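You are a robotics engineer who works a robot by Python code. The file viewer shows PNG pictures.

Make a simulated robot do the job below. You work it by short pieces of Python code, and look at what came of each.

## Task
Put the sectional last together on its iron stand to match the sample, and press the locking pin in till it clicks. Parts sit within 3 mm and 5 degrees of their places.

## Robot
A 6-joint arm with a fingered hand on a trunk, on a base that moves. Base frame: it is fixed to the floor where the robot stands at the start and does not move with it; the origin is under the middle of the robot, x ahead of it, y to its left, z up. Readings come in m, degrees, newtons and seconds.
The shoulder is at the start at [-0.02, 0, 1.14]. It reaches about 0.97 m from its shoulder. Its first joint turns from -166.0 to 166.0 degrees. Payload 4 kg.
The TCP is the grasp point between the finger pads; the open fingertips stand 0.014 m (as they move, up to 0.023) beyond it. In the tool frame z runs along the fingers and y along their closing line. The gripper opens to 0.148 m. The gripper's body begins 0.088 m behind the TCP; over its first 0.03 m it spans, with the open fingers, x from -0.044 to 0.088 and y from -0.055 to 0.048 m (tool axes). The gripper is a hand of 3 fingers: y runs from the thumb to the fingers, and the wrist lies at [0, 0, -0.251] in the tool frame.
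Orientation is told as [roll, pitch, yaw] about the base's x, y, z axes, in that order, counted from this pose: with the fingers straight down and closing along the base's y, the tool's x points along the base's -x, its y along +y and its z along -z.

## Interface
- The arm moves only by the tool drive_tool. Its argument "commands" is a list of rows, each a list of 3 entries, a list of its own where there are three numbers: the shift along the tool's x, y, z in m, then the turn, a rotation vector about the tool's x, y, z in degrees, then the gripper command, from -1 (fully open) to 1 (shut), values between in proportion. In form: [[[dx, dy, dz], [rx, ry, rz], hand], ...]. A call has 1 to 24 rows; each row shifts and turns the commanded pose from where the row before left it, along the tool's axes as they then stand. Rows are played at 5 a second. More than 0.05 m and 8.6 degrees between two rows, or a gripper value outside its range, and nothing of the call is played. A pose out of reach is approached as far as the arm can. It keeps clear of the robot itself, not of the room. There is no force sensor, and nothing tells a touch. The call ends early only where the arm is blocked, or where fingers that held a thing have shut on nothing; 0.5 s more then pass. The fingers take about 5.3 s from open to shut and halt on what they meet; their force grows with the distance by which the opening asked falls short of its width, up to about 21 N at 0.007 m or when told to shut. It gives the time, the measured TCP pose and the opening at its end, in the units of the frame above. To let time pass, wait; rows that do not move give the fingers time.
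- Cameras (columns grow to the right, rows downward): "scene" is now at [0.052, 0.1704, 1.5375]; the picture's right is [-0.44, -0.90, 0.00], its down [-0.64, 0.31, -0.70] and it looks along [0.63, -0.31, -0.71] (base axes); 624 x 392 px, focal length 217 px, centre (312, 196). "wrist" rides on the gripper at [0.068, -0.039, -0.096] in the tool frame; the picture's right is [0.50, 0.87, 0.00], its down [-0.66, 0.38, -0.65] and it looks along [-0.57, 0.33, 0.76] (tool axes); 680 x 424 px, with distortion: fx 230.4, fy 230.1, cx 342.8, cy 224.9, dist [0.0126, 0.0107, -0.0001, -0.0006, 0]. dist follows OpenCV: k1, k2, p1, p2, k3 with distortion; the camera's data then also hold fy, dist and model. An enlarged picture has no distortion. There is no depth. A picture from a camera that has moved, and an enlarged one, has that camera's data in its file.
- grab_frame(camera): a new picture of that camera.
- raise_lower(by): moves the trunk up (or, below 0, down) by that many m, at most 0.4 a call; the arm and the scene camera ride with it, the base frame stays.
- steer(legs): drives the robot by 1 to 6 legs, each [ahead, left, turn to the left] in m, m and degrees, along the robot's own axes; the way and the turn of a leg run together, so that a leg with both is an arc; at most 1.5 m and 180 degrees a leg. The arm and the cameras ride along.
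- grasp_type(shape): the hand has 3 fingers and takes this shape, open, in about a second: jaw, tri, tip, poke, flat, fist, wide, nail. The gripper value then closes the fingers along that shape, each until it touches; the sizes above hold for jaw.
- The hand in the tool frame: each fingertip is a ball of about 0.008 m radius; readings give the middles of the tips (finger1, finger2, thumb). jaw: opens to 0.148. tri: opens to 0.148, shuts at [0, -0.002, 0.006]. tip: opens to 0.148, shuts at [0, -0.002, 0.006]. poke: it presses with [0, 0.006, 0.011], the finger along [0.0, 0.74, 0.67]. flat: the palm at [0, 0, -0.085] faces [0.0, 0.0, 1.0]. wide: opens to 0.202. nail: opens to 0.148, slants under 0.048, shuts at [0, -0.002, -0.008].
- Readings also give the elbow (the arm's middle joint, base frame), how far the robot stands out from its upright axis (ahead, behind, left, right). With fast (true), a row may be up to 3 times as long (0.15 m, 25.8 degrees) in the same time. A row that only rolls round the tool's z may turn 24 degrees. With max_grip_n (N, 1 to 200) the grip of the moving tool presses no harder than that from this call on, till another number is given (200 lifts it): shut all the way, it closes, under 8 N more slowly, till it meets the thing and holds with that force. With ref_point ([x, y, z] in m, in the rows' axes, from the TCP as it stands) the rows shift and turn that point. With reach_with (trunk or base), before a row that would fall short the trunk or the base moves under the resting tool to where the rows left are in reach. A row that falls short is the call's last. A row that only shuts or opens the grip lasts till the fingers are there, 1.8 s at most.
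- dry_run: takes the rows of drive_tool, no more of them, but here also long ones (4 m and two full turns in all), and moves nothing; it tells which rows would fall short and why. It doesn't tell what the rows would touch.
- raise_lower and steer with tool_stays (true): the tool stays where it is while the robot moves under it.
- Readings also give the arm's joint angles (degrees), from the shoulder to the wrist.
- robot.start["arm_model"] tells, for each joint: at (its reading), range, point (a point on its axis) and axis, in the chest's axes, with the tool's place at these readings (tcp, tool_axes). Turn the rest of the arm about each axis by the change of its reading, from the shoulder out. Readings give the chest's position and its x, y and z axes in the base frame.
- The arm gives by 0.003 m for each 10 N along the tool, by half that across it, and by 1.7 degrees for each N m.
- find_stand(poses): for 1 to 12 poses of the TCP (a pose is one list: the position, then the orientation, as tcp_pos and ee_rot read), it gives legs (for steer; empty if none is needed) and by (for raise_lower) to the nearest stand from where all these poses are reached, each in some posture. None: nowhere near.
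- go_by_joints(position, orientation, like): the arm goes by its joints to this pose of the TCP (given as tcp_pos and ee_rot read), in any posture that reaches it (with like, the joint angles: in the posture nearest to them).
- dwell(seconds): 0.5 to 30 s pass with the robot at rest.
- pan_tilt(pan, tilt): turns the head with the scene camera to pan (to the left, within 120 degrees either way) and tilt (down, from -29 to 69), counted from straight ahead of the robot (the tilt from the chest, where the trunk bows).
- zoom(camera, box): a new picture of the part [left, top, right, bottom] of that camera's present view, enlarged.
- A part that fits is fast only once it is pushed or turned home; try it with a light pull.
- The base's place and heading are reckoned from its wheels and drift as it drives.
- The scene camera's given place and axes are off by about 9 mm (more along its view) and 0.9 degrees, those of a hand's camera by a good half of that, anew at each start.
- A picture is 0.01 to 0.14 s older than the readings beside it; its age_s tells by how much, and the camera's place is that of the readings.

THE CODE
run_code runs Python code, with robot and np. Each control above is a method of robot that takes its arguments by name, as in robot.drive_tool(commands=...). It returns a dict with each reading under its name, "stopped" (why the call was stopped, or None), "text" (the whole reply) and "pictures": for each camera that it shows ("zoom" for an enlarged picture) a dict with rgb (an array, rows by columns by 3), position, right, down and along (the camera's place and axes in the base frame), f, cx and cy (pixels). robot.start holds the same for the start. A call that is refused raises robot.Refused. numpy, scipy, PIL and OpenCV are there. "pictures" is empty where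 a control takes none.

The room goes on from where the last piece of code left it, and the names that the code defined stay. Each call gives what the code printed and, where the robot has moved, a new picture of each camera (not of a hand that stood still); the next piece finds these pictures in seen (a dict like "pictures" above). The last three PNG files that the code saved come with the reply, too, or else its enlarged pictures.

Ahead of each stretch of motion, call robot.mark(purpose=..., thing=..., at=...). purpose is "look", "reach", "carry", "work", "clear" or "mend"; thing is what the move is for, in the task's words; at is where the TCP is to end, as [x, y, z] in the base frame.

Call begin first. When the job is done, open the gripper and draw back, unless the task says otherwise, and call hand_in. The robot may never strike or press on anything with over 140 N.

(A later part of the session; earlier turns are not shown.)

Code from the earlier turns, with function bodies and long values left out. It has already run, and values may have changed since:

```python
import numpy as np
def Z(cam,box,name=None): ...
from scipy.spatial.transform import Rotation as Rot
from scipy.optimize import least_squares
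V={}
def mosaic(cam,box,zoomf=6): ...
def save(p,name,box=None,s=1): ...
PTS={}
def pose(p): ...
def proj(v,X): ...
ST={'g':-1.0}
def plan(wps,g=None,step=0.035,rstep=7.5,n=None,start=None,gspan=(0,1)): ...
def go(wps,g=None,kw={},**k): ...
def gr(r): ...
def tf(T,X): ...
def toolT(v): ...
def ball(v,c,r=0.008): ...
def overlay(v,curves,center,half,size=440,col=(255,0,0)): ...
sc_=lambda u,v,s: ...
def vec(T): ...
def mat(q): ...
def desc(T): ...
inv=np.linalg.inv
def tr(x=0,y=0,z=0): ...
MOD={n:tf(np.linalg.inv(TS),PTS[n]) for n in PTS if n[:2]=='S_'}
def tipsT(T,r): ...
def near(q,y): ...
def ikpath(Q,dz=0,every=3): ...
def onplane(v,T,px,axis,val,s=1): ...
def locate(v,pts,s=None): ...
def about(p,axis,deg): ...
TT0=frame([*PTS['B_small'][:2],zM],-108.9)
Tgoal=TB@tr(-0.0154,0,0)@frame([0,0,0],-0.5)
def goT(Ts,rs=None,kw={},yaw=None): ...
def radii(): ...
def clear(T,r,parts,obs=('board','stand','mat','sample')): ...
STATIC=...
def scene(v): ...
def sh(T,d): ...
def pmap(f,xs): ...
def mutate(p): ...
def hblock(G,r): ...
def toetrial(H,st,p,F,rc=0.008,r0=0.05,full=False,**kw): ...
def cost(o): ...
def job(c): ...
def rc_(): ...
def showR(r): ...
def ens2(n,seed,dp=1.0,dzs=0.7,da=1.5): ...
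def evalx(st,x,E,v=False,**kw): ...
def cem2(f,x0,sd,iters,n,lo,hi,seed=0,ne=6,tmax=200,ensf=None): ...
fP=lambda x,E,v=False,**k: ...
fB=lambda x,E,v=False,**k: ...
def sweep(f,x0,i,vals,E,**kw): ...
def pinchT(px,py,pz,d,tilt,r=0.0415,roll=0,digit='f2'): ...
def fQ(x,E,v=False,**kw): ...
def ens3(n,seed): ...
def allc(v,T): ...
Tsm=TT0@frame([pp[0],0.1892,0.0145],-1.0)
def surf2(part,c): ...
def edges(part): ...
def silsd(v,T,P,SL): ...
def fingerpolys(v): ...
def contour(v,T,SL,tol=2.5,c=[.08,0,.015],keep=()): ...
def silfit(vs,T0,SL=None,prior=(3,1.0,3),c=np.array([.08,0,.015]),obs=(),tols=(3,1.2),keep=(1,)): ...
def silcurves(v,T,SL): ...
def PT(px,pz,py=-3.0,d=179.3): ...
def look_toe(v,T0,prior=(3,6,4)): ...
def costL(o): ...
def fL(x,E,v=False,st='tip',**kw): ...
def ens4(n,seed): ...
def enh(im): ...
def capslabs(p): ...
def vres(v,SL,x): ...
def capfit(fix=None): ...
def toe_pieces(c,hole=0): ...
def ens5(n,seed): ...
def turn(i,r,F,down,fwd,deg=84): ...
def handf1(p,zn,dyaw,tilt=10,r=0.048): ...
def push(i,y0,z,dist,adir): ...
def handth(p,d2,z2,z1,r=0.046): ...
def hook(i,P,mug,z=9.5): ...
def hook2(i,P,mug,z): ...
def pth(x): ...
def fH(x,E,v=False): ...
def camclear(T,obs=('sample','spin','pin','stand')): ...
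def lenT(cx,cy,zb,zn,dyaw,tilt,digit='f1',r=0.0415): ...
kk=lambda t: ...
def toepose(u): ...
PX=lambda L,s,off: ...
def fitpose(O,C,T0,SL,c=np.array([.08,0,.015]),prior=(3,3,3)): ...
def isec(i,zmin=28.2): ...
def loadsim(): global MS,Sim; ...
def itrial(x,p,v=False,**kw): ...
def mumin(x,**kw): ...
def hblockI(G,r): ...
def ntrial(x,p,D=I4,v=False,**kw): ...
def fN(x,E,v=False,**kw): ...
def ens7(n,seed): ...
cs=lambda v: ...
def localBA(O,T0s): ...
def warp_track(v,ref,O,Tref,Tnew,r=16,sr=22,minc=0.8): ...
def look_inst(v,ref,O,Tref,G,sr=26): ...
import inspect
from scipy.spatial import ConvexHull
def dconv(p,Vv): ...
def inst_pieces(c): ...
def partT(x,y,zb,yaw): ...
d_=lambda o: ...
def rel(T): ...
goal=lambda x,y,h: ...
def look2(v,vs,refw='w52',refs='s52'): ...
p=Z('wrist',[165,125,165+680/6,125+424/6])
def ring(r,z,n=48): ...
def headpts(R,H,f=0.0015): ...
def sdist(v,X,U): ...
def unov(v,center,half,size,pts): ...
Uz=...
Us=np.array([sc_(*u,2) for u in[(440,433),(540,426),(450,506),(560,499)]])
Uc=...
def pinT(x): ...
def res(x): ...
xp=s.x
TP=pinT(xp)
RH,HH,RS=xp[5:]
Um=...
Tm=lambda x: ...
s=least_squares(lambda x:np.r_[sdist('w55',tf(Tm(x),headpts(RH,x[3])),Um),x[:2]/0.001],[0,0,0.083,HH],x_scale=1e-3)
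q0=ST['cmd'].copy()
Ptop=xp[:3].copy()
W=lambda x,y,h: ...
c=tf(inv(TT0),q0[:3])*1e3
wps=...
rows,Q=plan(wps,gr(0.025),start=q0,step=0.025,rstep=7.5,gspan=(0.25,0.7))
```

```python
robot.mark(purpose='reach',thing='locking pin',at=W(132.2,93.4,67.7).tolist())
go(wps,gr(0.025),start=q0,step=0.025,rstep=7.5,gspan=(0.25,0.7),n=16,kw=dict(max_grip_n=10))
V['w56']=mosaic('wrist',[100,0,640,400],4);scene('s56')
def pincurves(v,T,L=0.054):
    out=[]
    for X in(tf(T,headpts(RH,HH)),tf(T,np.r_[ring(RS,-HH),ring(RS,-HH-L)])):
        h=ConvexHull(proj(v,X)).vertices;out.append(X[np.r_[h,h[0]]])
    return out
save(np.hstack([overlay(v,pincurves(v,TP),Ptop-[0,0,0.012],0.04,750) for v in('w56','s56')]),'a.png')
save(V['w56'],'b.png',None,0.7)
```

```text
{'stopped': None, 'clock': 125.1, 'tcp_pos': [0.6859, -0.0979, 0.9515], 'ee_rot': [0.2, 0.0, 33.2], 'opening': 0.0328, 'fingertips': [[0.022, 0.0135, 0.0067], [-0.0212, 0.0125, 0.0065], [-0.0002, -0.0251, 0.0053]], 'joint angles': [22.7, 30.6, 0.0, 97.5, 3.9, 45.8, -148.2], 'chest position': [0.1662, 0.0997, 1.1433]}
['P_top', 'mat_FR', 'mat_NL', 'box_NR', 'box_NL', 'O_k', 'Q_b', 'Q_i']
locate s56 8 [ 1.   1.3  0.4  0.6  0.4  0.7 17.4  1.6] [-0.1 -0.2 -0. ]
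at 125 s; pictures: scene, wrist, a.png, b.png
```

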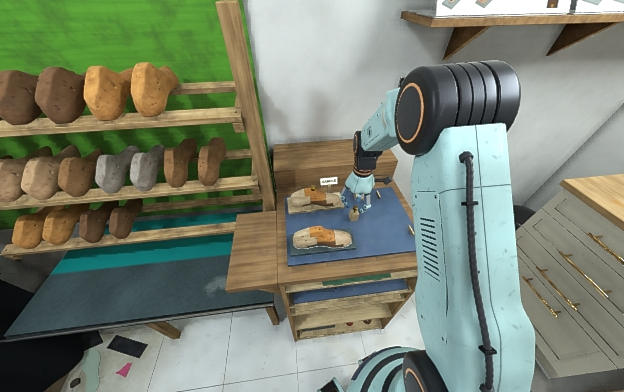

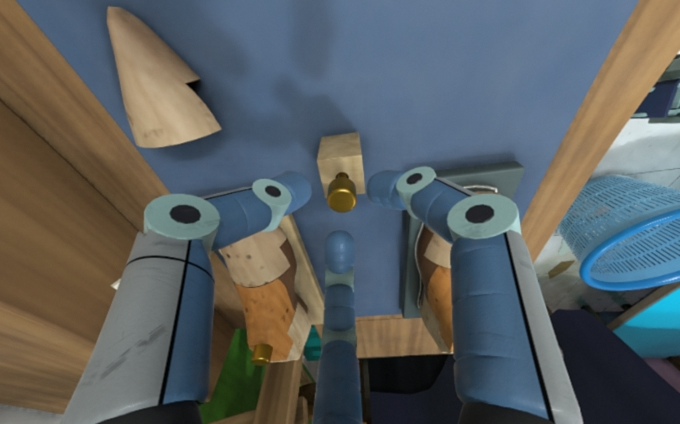

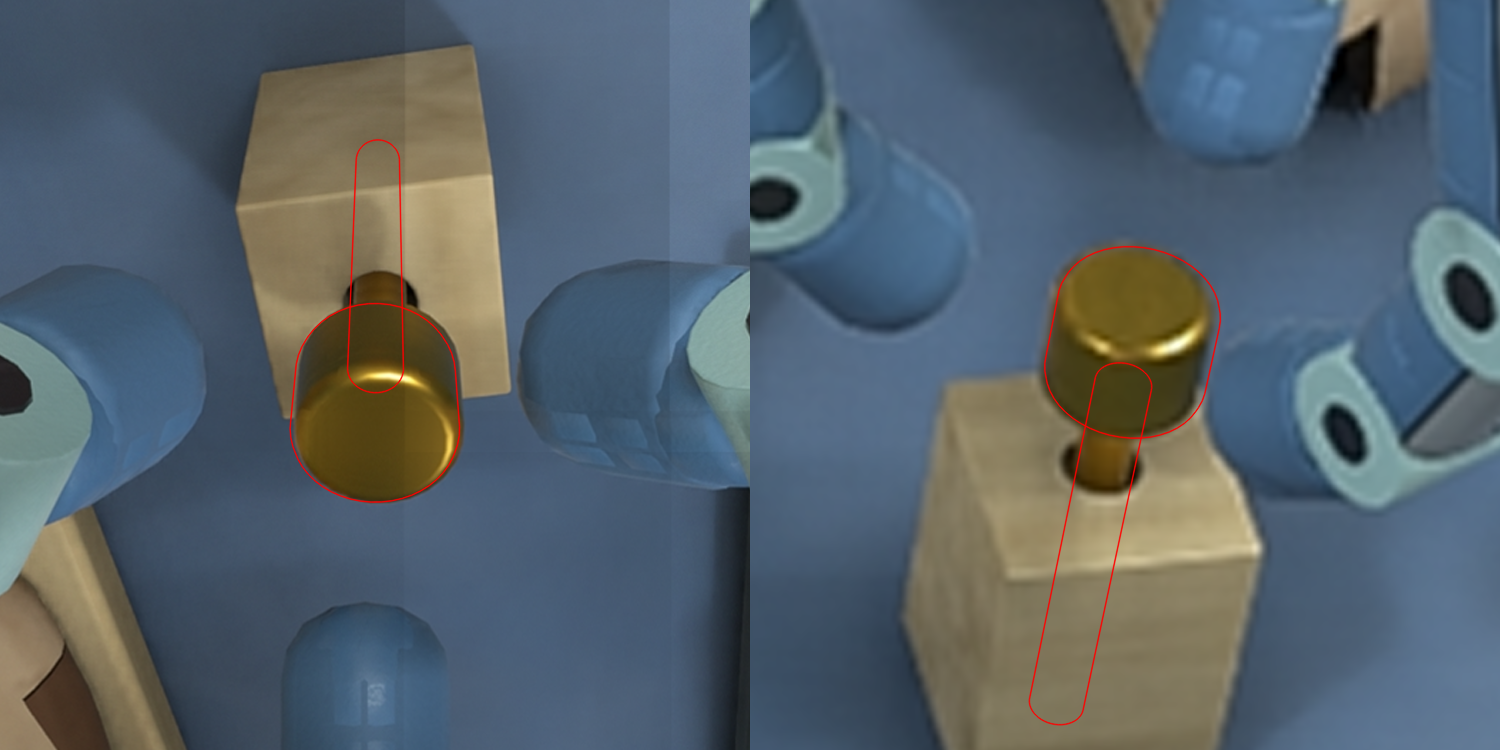

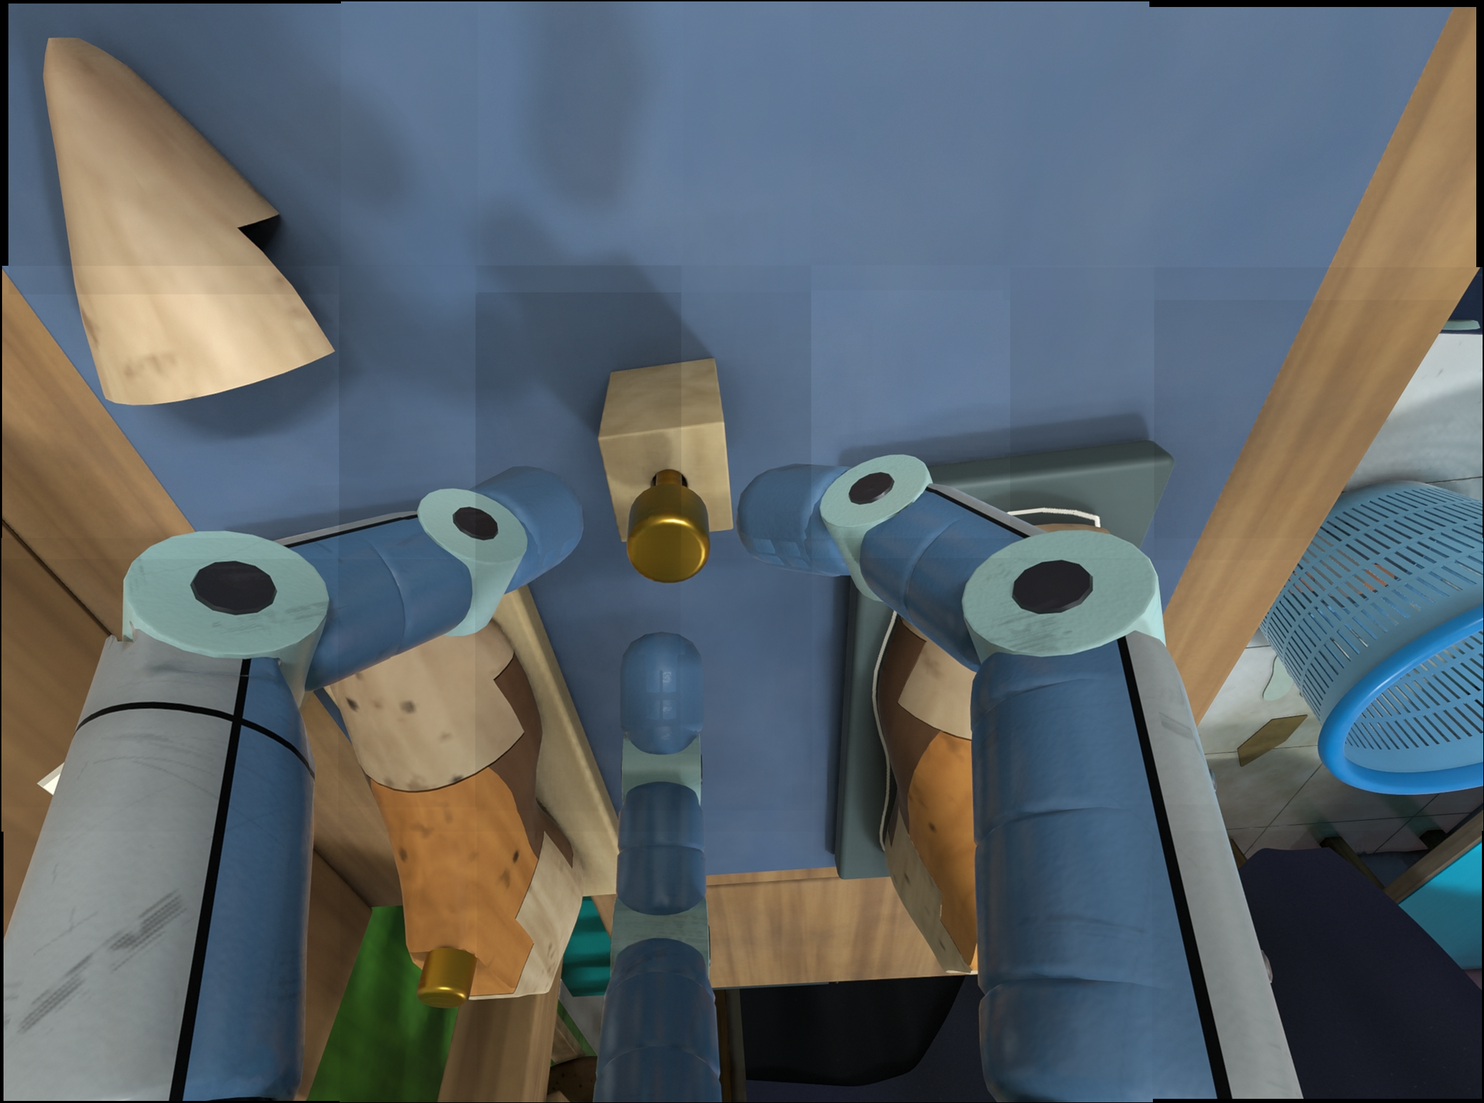

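```python
cen=Ptop-[0,0,0.012]
Uw=unov('w56',cen,0.04,750,[(294,425),(299,375),(320,328),(380,301),(440,330),(459,375),(464,430),(440,478),(380,501),(320,478)])
bx=unov('w56',cen,0.04,750,[(491,174),(510,391)])
s=least_squares(lambda x:sdist('w56',tf(sh(TP,x),headpts(RH,HH)),Uw),np.zeros(3),x_scale=1e-3);print(s.fun.round(1),s.x*1e3)
Hn=toolT('w56');print('free fit',tf(inv(Hn),Ptop+s.x)*1e3,'prior',tf(inv(Hn),Ptop)*1e3)
locate('w56',dict(box_NR=bx[0],box_NL=bx[1],Q_i=np.array(sc_(238,228,0.7)),Q_b=np.array(sc_(335,351,0.7))))
Hn=toolT('w56');print('located',tf(inv(Hn),Ptop)*1e3,sdist('w56',tf(TP,headpts(RH,HH)),Uw).round(1),desc(inv(Hn)@mat(ST['cmd'])))
save(overlay('s56',[ball('s56',p) for p in tf(Hn,tipsT(np.eye(4),0.025) if False else np.array([[0.02165,0.0125,0.0058],[-0.02165,0.0125,0.0058],[0,-0.025,0.0058]]))],Ptop,0.05,700),'a.png')
save(overlay('s56',[ball('s56',tf(Tgoal,MOD[n]),0.0007) for n in('i_hole','i_knot','i_k3','i_k4','i_fR','i_iR','i_tR','i_tL','t_bR','t_iR')]+[tf(Tgoal,ring(0.0034,0.0692))],tf(Tgoal,[0.01,0,0.04]),0.11,1400)[330:1080],'b.png')
```

```text
[ 0.6  0.3 -0.9  1.1 -1.  -0.2  0.6 -0.1  0.6 -0.9] [-0.2992  0.437  -0.5566]
free fit [ 1.4529  1.5967 13.1495] prior [ 1.441   1.0684 12.5918]
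locate w56 4 [0.1 0.1 1.7 2.3] [ 0.7  0.5 -1.2]
located [ 2.3421  0.9391 11.4985] [-1.3 -1.6 -2.6 -0.  -1.3 -0.1  0.7 -0.3 -0.3 -2.5] (array([2.33, 0.96, 0.69]), array([0.17, 0.15, 0.21]))
at 125 s; pictures: a.png, b.png
```

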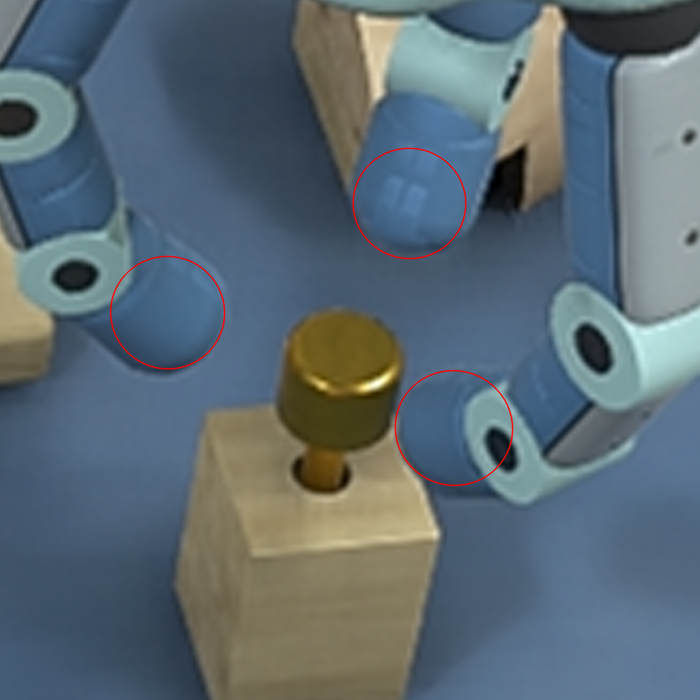

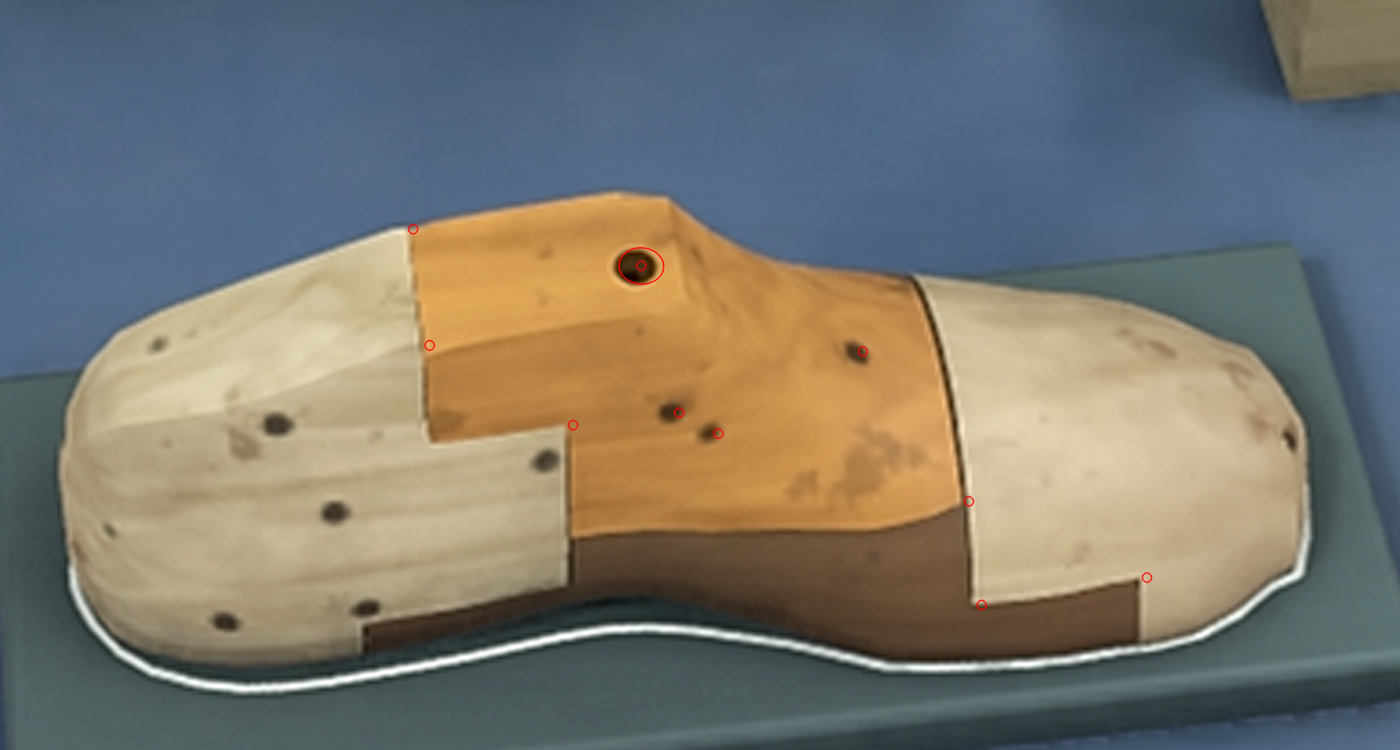

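```python
C=mat(ST['cmd']);B=C@tr(0.0017,0.0014,0.0115)
goT([C@tr(0.0013,0.0011,0.005),C@tr(0.0017,0.0014,0.010),B,B,B,B],[0.023,0.021,0.020,0.010,0.010,0.010],kw=dict(max_grip_n=10))
V['w57']=mosaic('wrist',[100,0,640,400],4);V['s57']=mosaic('scene',[275,172,445,280]);V['s57']['R'],V['s57']['P']=pose('s56')
print(radii())
save(np.hstack([overlay('w57',pincurves('w57',toolT('w57')@tr(0,0,0.0008)@about(np.zeros(3),[1,0,0],180)),cen,0.04,750),overlay('s57',pincurves('s57',TP),cen,0.04,750)]),'a.png')
```

```text
{'stopped': None, 'clock': 127.5, 'tcp_pos': [0.6835, -0.097, 0.9403], 'ee_rot': [0.1, -0.1, 33.1], 'opening': 0.014, 'fingertips': [[0.0133, 0.0064, 0.0055], [-0.0111, 0.0056, 0.0052], [-0.0006, -0.0137, 0.0042]], 'joint angles': [22.6, 31.4, 0.0, 98.4, 3.9, 44.1, -148.2], 'chest position': [0.1661, 0.0998, 1.1433]}
(array([14.8, 12.4, 13.7]), array([5.5, 5.2, 4.2]))
at 128 s; pictures: scene, wrist, a.png
```

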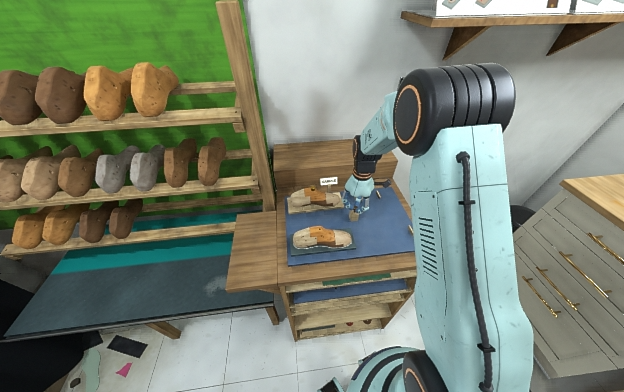

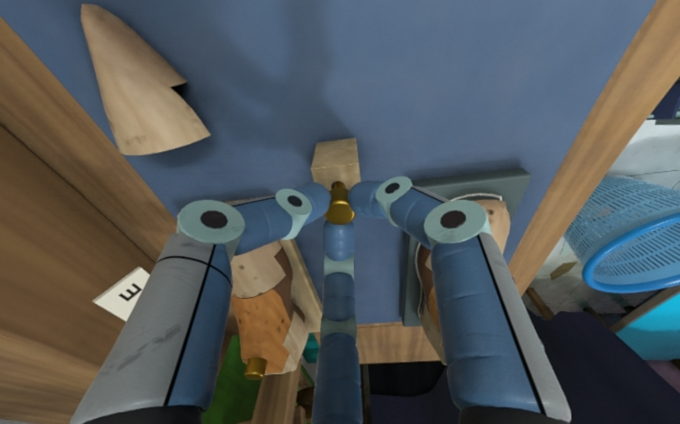

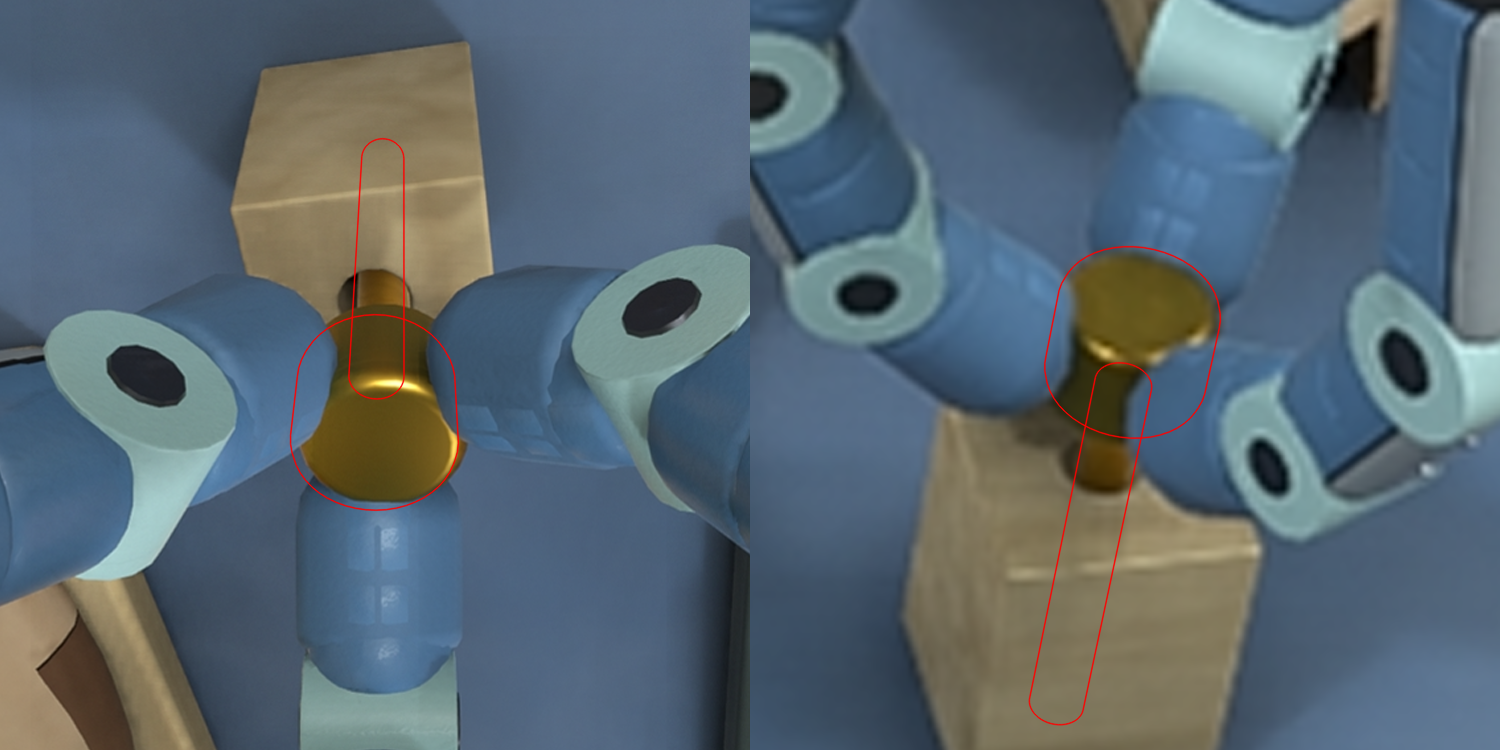

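```python
STATIC['s1'].remove('P_top')
if 'Q_b' in STATIC['s1']: STATIC['s1'].remove('Q_b')
C=mat(ST['cmd'])
robot.mark(purpose='carry',thing='locking pin',at=tf(Tgoal,[0,0,0.137]).tolist())
goT([sh(C,[0,0,z*1e-3]) for z in(3,10,20,31,42,49)])
V['w58']=mosaic('wrist',[100,0,640,400],4);scene('s58')
def zoomw(v,like,c=(340,185)):
    p=Z('wrist',[c[0]-340/6,c[1]-212/6,c[0]+340/6,c[1]+212/6]);R,P=pose(like)
    V[v]=dict(p,cam='wrist',tcp=V[like]['tcp'],rot=V[like]['rot'],R=R,P=P,cx=p['cx']-0.5,cy=p['cy']-0.5)
zoomw('z58','w58');save(V['z58'],'a.png',None,2)
u=proj('s58',Ptop+[0,0,0.015]);b58=(int(u[0])-80,int(u[1])-80,int(u[0])+80,int(u[1])+100);print(b58);save(V['s58'],'b.png',b58,6)
```

```text
{'stopped': None, 'clock': 129.0, 'tcp_pos': [0.6846, -0.0979, 0.9902], 'ee_rot': [0.0, -0.1, 33.1], 'opening': 0.014, 'fingertips': [[0.0133, 0.0064, 0.0055], [-0.0111, 0.0056, 0.0052], [-0.0006, -0.0137, 0.0042]], 'joint angles': [22.9, 26.9, 0.0, 96.8, 3.6, 50.1, -148.0], 'chest position': [0.166, 0.0998, 1.1433]}
['mat_FR', 'mat_NL', 'box_NR', 'box_NL', 'O_k']
locate s58 5 [0.1 0.3 0.3 0.  0.4] [-0. -0. -0.]
(407, 113, 567, 293)
at 129 s; pictures: scene, wrist, a.png, b.png
```

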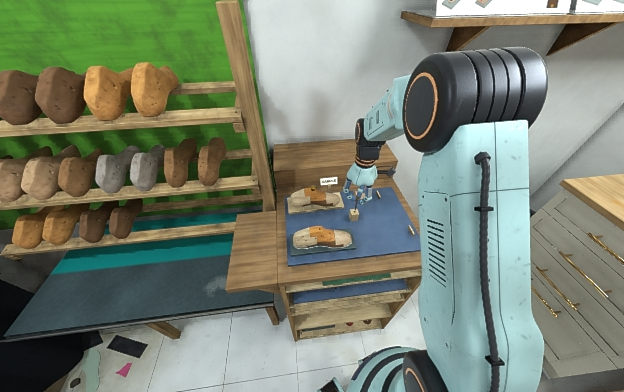

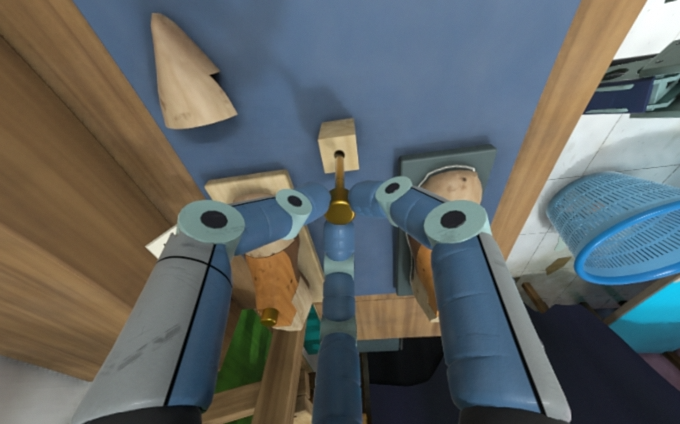

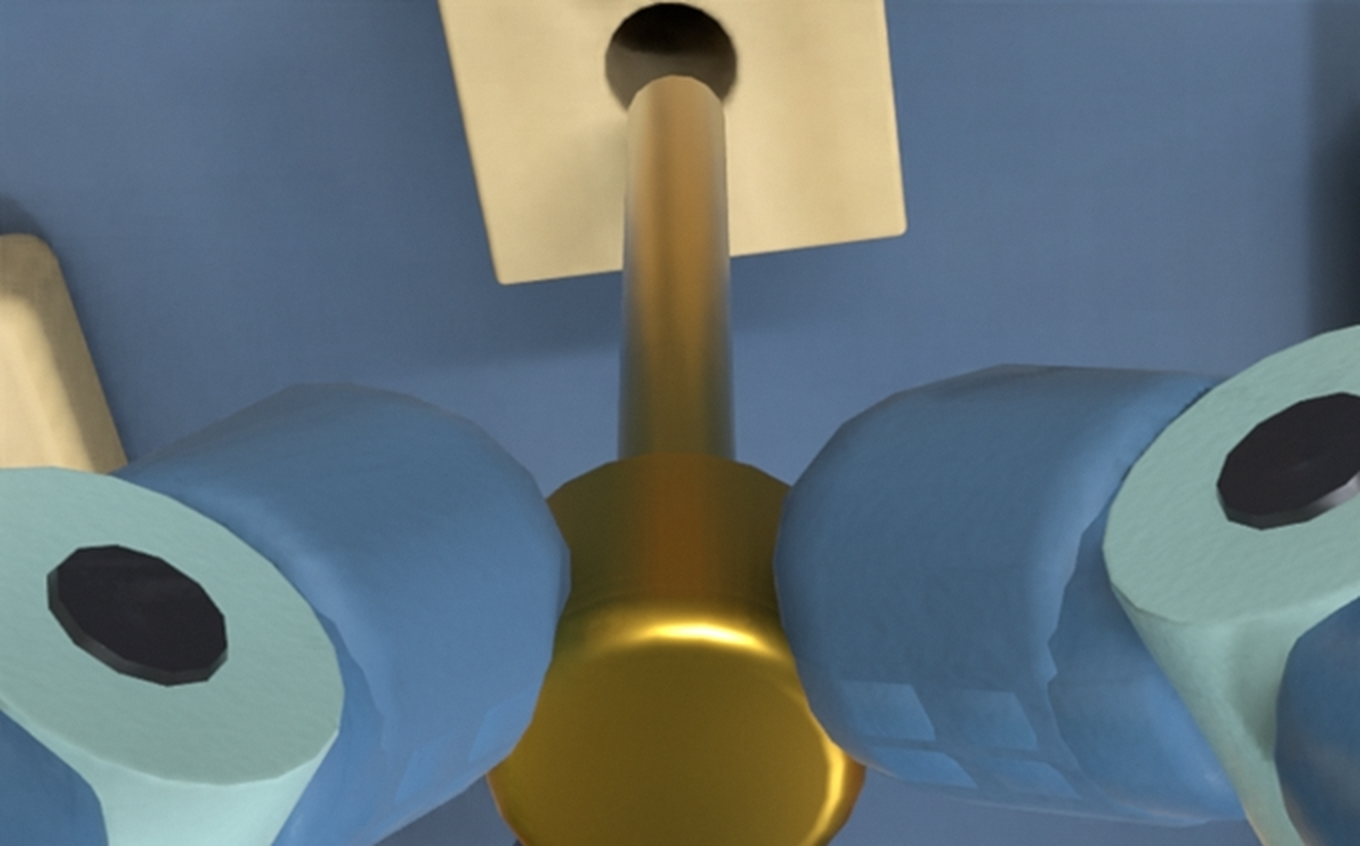

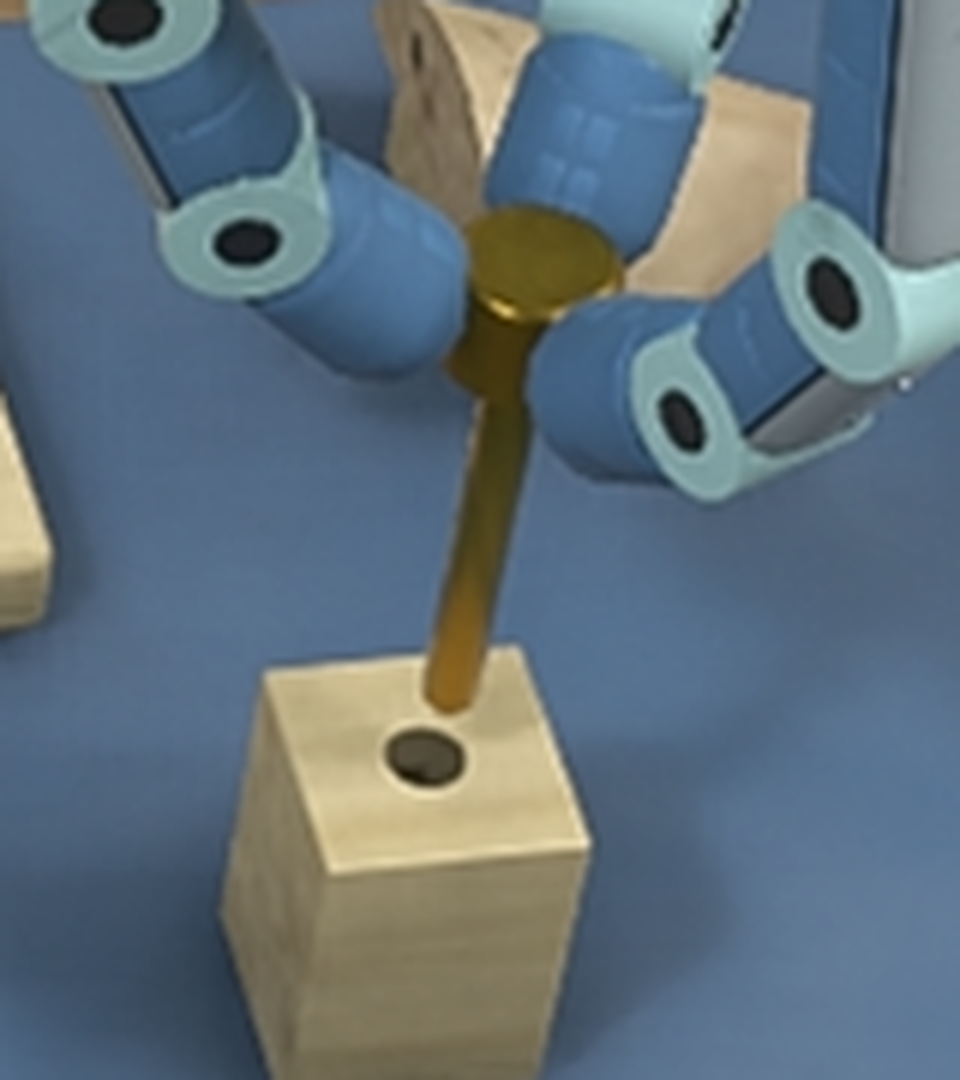

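```python
zs=lambda L:np.array([sc_(*u,2) for u in L]);ss=lambda L,b=b58:np.array([sc_(*u,6) for u in L])+b[:2]
PTS['box_hole']=onplane('s58',ss([(425,758)])[0],PTS['box_NL'][2]) if len(inspect.signature(onplane).parameters)==3 else onplane('s58',*ss([(425,758)])[0],PTS['box_NL'][2])
print(tf(inv(TT0),PTS['box_hole'])*1e3,tf(inv(TT0),PTS['box_NL'])*1e3,tf(inv(TT0),PTS['box_NR'])*1e3)
z2w=lambda u,z,w:(np.array(u)-[V[z]['cx'],V[z]['cy']])/V[z]['f']*V[w]['f']+[V[w]['cx'],V[w]['cy']]
locate('w58',dict(box_hole=z2w(zs([(671,63)])[0],'z58','w58'),box_NL=z2w(zs([(907,232)])[0],'z58','w58')));V['z58']['R'],V['z58']['P']=pose('w58')
ZS=zs([(617,455),(622,280),(627,125),(737,458),(730,270),(724,115),(676,75),(645,88),(708,87)]);ZH=zs([(675,450),(548,497),(790,486),(488,775),(866,770),(515,835),(838,838)])
SS_=ss([(474,420),(450,555),(425,685),(530,445),(505,565),(477,690),(449,715)]);SH=ss([(545,206),(490,216),(600,232),(623,275),(446,368),(470,392)])
shaft=lambda L,c=0.0008:np.r_[ring(RS,-0.003),ring(RS,-HH-L+2*c),ring(RS-c,-HH-L)]
def res(x):
    T=pinT(x);X=tf(T,headpts(RH,HH));S_=tf(T,shaft(x[5]))
    return np.r_[sdist('z58',X,ZH),sdist('z58',S_,ZS),sdist('s58',X,SH)*2,sdist('s58',S_,SS_)*2]
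s=least_squares(res,np.r_[Ptop+[0,0,0.049],0,0,0.053],x_scale=1e-3);print(s.fun.round(1));print(tf(inv(TT0),s.x[:3])*1e3,np.degrees(s.x[3:5]),s.x[5]*1e3)
LP=s.x[5];TP58=pinT(s.x);Hn=toolT('w58');GP=inv(Hn)@TP58
print('top in tool',tf(GP,[0,0,0])*1e3,'tip in tool',tf(GP,[0,0,-HH-LP])*1e3,'tip world',tf(inv(TT0)@TP58,[0,0,-HH-LP])*1e3,desc(inv(Hn)@mat(ST['cmd'])))
```

```text
Traceback (most recent call last):
  File "code190", line 2, in <module>
    PTS['box_hole']=onplane('s58',ss([(425,758)])[0],PTS['box_NL'][2]) if len(inspect.signature(onplane).parameters)==3 else onplane('s58',*ss([(425,758)])[0],PTS['box_NL'][2])
                                                                                                                             ~~~~~~~^^^^^^^^^^^^^^^^^^^^^^^^^^^^^^^^^^^^^^^^^^^^
TypeError: onplane() missing 1 required positional argument: 'val'
at 129 s; pictures: none, as the robot has not moved
```

```python
def onz(v,u,z):
    R,P=pose(v);p=V[v];d=R@np.array([(u[0]-p['cx'])/p['f'],(u[1]-p['cy'])/p['f'],1]);return P+d*(z-P[2])/d[2]
PTS['box_hole']=onz('s58',ss([(425,758)])[0],PTS['box_NL'][2])
print(tf(inv(TT0),PTS['box_hole'])*1e3,tf(inv(TT0),PTS['box_NL'])*1e3,tf(inv(TT0),PTS['box_NR'])*1e3)
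z2w=lambda u,z,w:(np.array(u)-[V[z]['cx'],V[z]['cy']])/V[z]['f']*V[w]['f']+[V[w]['cx'],V[w]['cy']]
locate('w58',dict(box_hole=z2w(zs([(671,63)])[0],'z58','w58'),box_NL=z2w(zs([(907,232)])[0],'z58','w58')));V['z58']['R'],V['z58']['P']=pose('w58')
ZS=zs([(617,455),(622,280),(627,125),(737,458),(730,270),(724,115),(676,75),(645,88),(708,87)]);ZH=zs([(675,450),(548,497),(790,486),(488,775),(866,770),(515,835),(838,838)])
SS_=ss([(474,420),(450,555),(425,685),(530,445),(505,565),(477,690),(449,715)]);SH=ss([(545,206),(490,216),(600,232),(623,275),(446,368),(470,392)])
shaft=lambda L,c=0.0008:np.r_[ring(RS,-0.003),ring(RS,-HH-L+2*c),ring(RS-c,-HH-L)]
def res(x):
    T=pinT(x);X=tf(T,headpts(RH,HH));S_=tf(T,shaft(x[5]))
    return np.r_[sdist('z58',X,ZH),sdist('z58',S_,ZS),sdist('s58',X,SH)*2,sdist('s58',S_,SS_)*2]
s=least_squares(res,np.r_[Ptop+[0,0,0.049],0,0,0.053],x_scale=1e-3);print(s.fun.round(1));print(tf(inv(TT0),s.x[:3])*1e3,np.degrees(s.x[3:5]),s.x[5]*1e3)
LP=s.x[5];TP58=pinT(s.x);Hn=toolT('w58');GP=inv(Hn)@TP58
print('top in tool',tf(GP,[0,0,0])*1e3,'tip in tool',tf(GP,[0,0,-HH-LP])*1e3,'tip world',tf(inv(TT0)@TP58,[0,0,-HH-LP])*1e3,desc(inv(Hn)@mat(ST['cmd'])))
```

```text
[131.8332  93.3408  40.22  ] [118.1732  79.4368  40.22  ] [145.7024  79.2857  40.3754]
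locate w58 2 [0.1 0.6] [-0.3 -0.2 -0.2]
[ 2.   1.2  1.   0.7  0.2  1.9  2.5  0.3  0.4  0.1  0.8  0.3 -0.   0.6 -0.5  0.2  0.5 -0.7 -0.5 -1.3 -0.1 -0.2  0.9 -0.3 -1.  -1.4 -1.1 -1.4 -0.6]
[132.8016  91.776  115.8561] [-0.3494 -0.7503] 52.69353027667851
top in tool [1.7298 0.2142 0.408 ] tip in tool [ 1.4179 -0.5764 66.4525] tip world [132.9026  92.7247  49.813 ] (array([1.95, 0.71, 0.76]), array([-0.02,  0.17,  0.21]))
at 129 s; pictures: none, as the robot has not moved
```

```python
C=mat(ST['cmd']);TIP=np.array([0,0,-HH-LP])
def upright(T):
    z=T[:3,2];return about(tf(T,TIP),np.cross(z,[0,0,1])/np.linalg.norm(np.cross(z,[0,0,1])),np.degrees(np.arccos(z[2])))
Cu=upright(TP58)@C;tip0=tf(TP58,TIP)
def tipat(p,dyaw): return near(vec(sh(about(tip0,[0,0,1],dyaw)@Cu,p-tip0)),40)
hole=tf(Tgoal,[-0.0002,0,0.0692])
wps=[tipat(W(120,85,76),1.5),tipat(W(55,44,101),9),tipat(W(-6,6,99),16),tipat(hole+[0,0,0.0045],17)]
rows,Q=plan(wps,start=ST['cmd'],step=0.022,n=12);ikpath(Q)
go(wps,start=ST['cmd'],step=0.022,n=12)
def lookpin(k):
    V['w%d'%k]=mosaic('wrist',[100,0,640,400],4);V['s%d'%k]=mosaic('scene',[275,172,445,280]);zoomw('z%d'%k,'w%d'%k,(340,175))
    save(V['z%d'%k],'a.png',None,2);save(V['s%d'%k],'b.png',bP,6)
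bP=(185,210,375,430);lookpin(59)
```

```text
[[23, 27, 97, 3, 50, -148], [20, 22, 98, 3, 54, -148], [15, 18, 103, 2, 54, -147], [9, 14, 107, 1, 52, -146], [4, 14, 111, 1, 50, -144], [4, 14, 111, 1, 50, -144]]
{'stopped': None, 'clock': 131.8, 'tcp_pos': [0.6455, 0.072, 1.0298], 'ee_rot': [0.8, 0.4, 49.9], 'opening': 0.014, 'fingertips': [[0.0133, 0.0064, 0.0055], [-0.0111, 0.0056, 0.0052], [-0.0006, -0.0137, 0.0042]], 'joint angles': [3.9, 14.1, 0.0, 110.1, 0.7, 49.9, -144.0], 'chest position': [0.1663, 0.0998, 1.1433]}
at 132 s; pictures: scene, wrist, a.png, b.png
```

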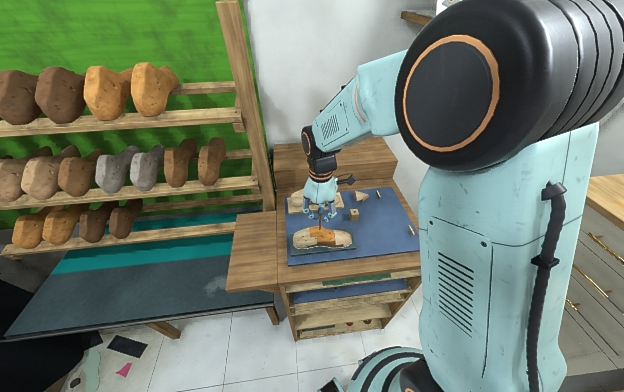

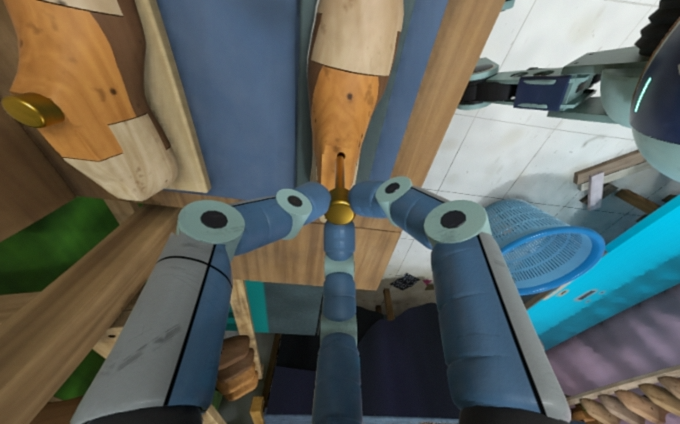

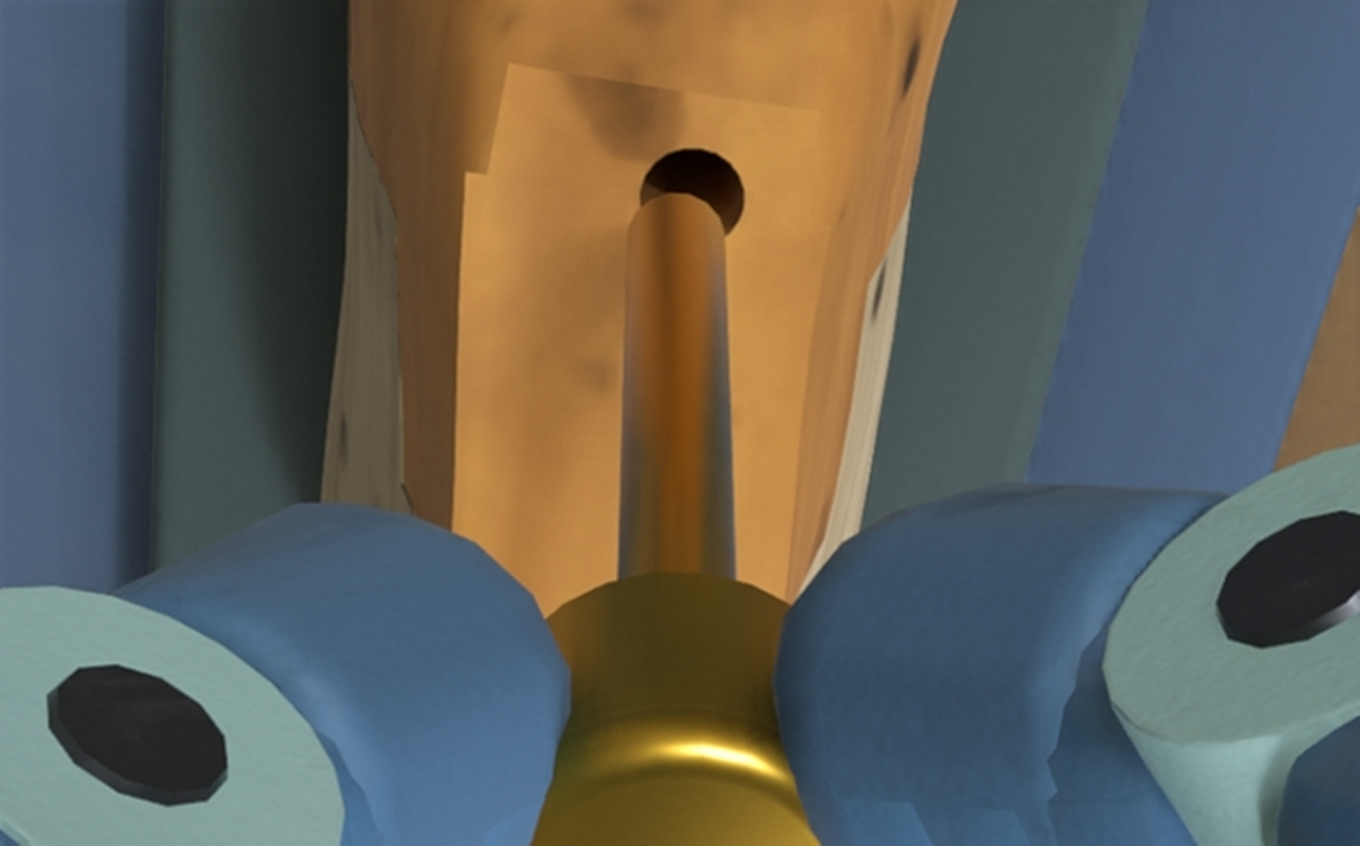

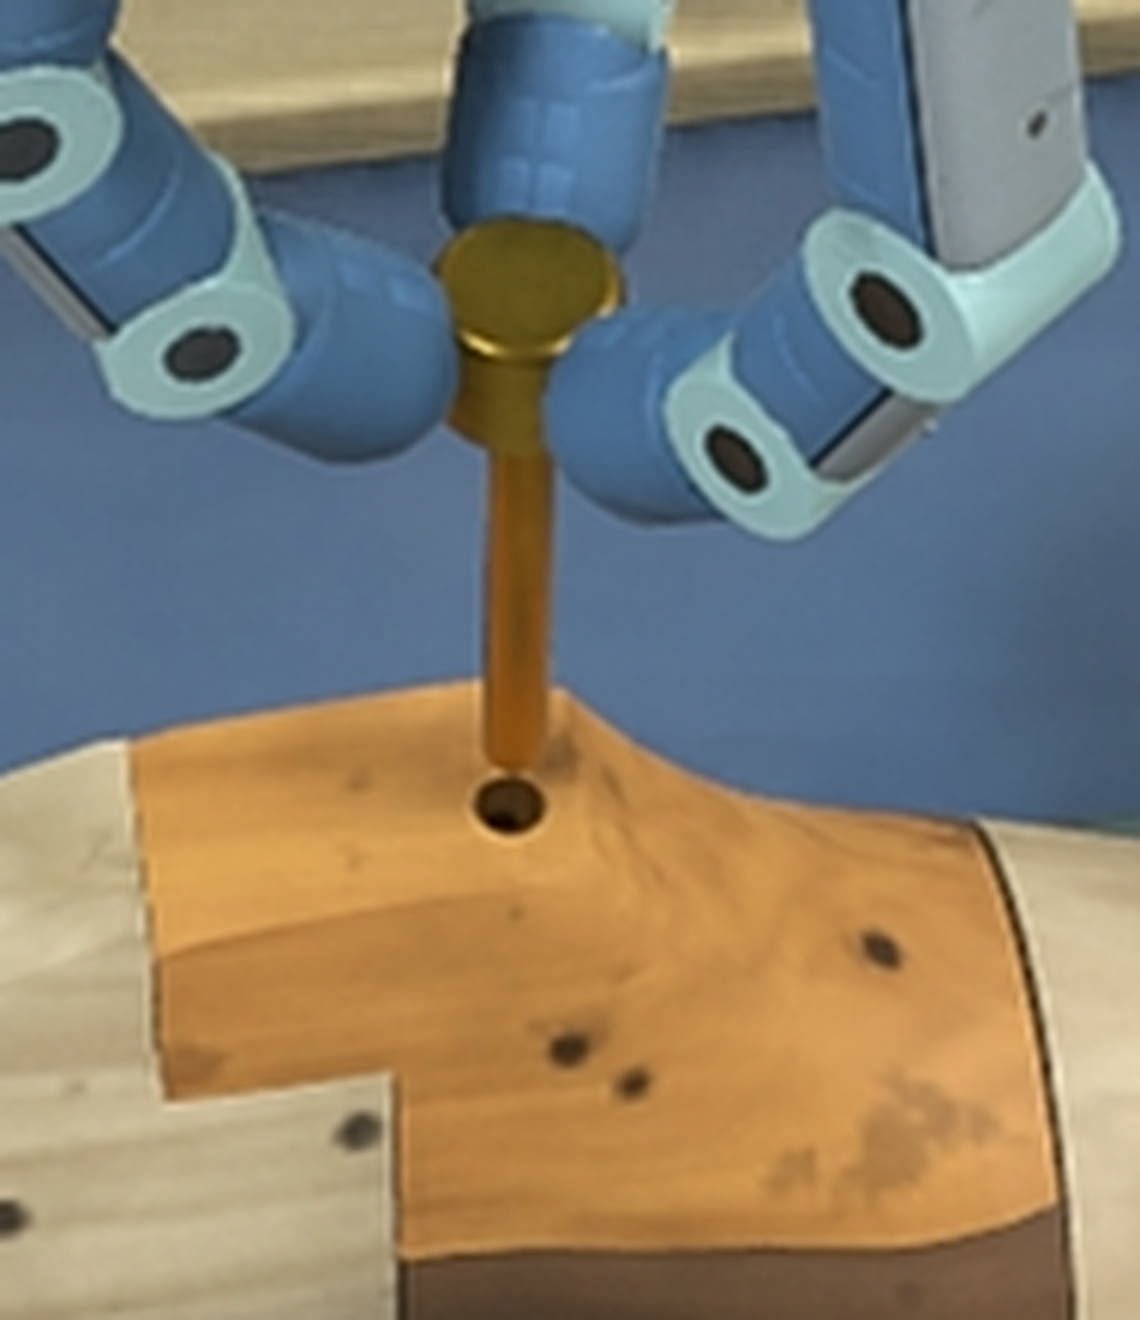

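```python
def anchor(v,X,u):
    """shift the camera across its view so that X falls on pixel u"""
    R,P=pose(v);p=V[v];d=R@np.array([(u[0]-p['cx'])/p['f'],(u[1]-p['cy'])/p['f'],1]);d/=np.linalg.norm(d);e=(X-P)-d*((X-P)@d);p['R']=R;p['P']=P+e;print('anchor',v,(e*1e3).round(1))
Zh=zs([(640,195),(693,148),(744,197),(727,236),(655,163),(730,163)])
s=least_squares(lambda x:sdist('z59',hole+[x[0],x[1],0]+ring(x[2],0),Zh),[0,0,0.0033],x_scale=1e-3);print(s.x*1e3,s.fun.round(1))
anchor('z59',hole,proj('z59',hole+[s.x[0],s.x[1],0]));V['s59']['R'],V['s59']['P']=pose('s58');anchor('s59',hole,ss([(509.5,804)],bP)[0])
ZS=zs([(676,193),(642,206),(711,207),(627,245),(622,410),(617,578),(724,232),(730,400),(737,578)]);ZH=zs([(675,571),(548,617),(790,605),(488,895),(866,890),(515,955),(838,958)])
SS_=ss([(488,460),(485,600),(483,740),(553,470),(550,600),(547,740),(514,772)],bP);SH=ss([(535,217),(470,232),(437,272),(600,240),(625,290),(446,418),(470,441)],bP)
def res(x):
    T=pinT(x);X=tf(T,headpts(RH,HH));S_=tf(T,shaft(x[5]))
    return np.r_[sdist('z59',X,ZH)-x[6]*0.3,sdist('z59',S_,ZS)-x[6],(sdist('s59',X,SH)-x[7])*2,(sdist('s59',S_,SS_)-x[7])*2,(x[5]-0.053)/0.0006]
s=least_squares(res,np.r_[hole+[0,0,0.07],0,0,0.053,0,0],x_scale=1e-3);print(s.fun.round(1),s.x[5:]*[1e3,1,1])
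LP=s.x[5];TIP=np.array([0,0,-HH-LP]);TP59=pinT(s.x)
Rg=Tgoal[:3,:3]
print('tip vs hole',Rg.T@(tf(TP59,TIP)-hole)*1e3,'top',Rg.T@(TP59[:3,3]-hole)*1e3)
Hn=toolT('z59');Tq=Hn@GP;print('by old in-hand: tip',Rg.T@(tf(Tq,[0,0,-HH-0.0527])-hole)*1e3,'top',Rg.T@(Tq[:3,3]-hole)*1e3)
```

```text
[1.2994 0.1318 3.3333] [-0.1  0.1 -0.3  0.2 -0.   0.1]
anchor z59 [-1.3 -0.1 -0.1]
anchor s59 [-0.2 -0.5  0.1]
[ 0.8  0.7  0.7  0.  -0.6  1.3  1.7  0.1 -0.1  0.  -0.4 -0.3 -0.1 -0.4 -0.4  0.2 -0.1 -0.5 -1.   0.5 -0.4 -0.1  0.9  0.8  0.5 -0.  -0.7 -0.1  0.6
 -0.4 -0.5] [52.7     0.3328 -0.3672]
tip vs hole [0.4283 1.1237 5.7054] top [ 0.3607  1.1503 71.7619]
by old in-hand: tip [0.1046 1.0672 5.2061] top [ 0.0133  1.1173 71.2625]
at 132 s; pictures: none, as the robot has not moved
```

```python
C=mat(ST['cmd']);CP=sh(C,Rg@np.array([-0.00035,-0.0011,-0.0055]))   # tip at the mouth
dep=lambda d,dx=0,dy=0:sh(CP,Rg@np.array([dx,dy,-d])*1e-3)
robot.mark(purpose='work',thing='locking pin',at=dep(53)[:3,3].tolist())
goT([dep(-3.5),dep(-1.2),dep(1.2),dep(4)])
lookpin(60)
```

```text
{'stopped': None, 'clock': 133.1, 'tcp_pos': [0.644, 0.0733, 1.0172], 'ee_rot': [0.7, 0.3, 49.8], 'opening': 0.014, 'fingertips': [[0.0133, 0.0064, 0.0055], [-0.0111, 0.0056, 0.0052], [-0.0006, -0.0137, 0.0042]], 'joint angles': [3.8, 14.7, 0.0, 111.1, 0.8, 48.3, -144.0], 'chest position': [0.1661, 0.0998, 1.1433]}
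at 133 s; pictures: scene, wrist, a.png, b.png
```

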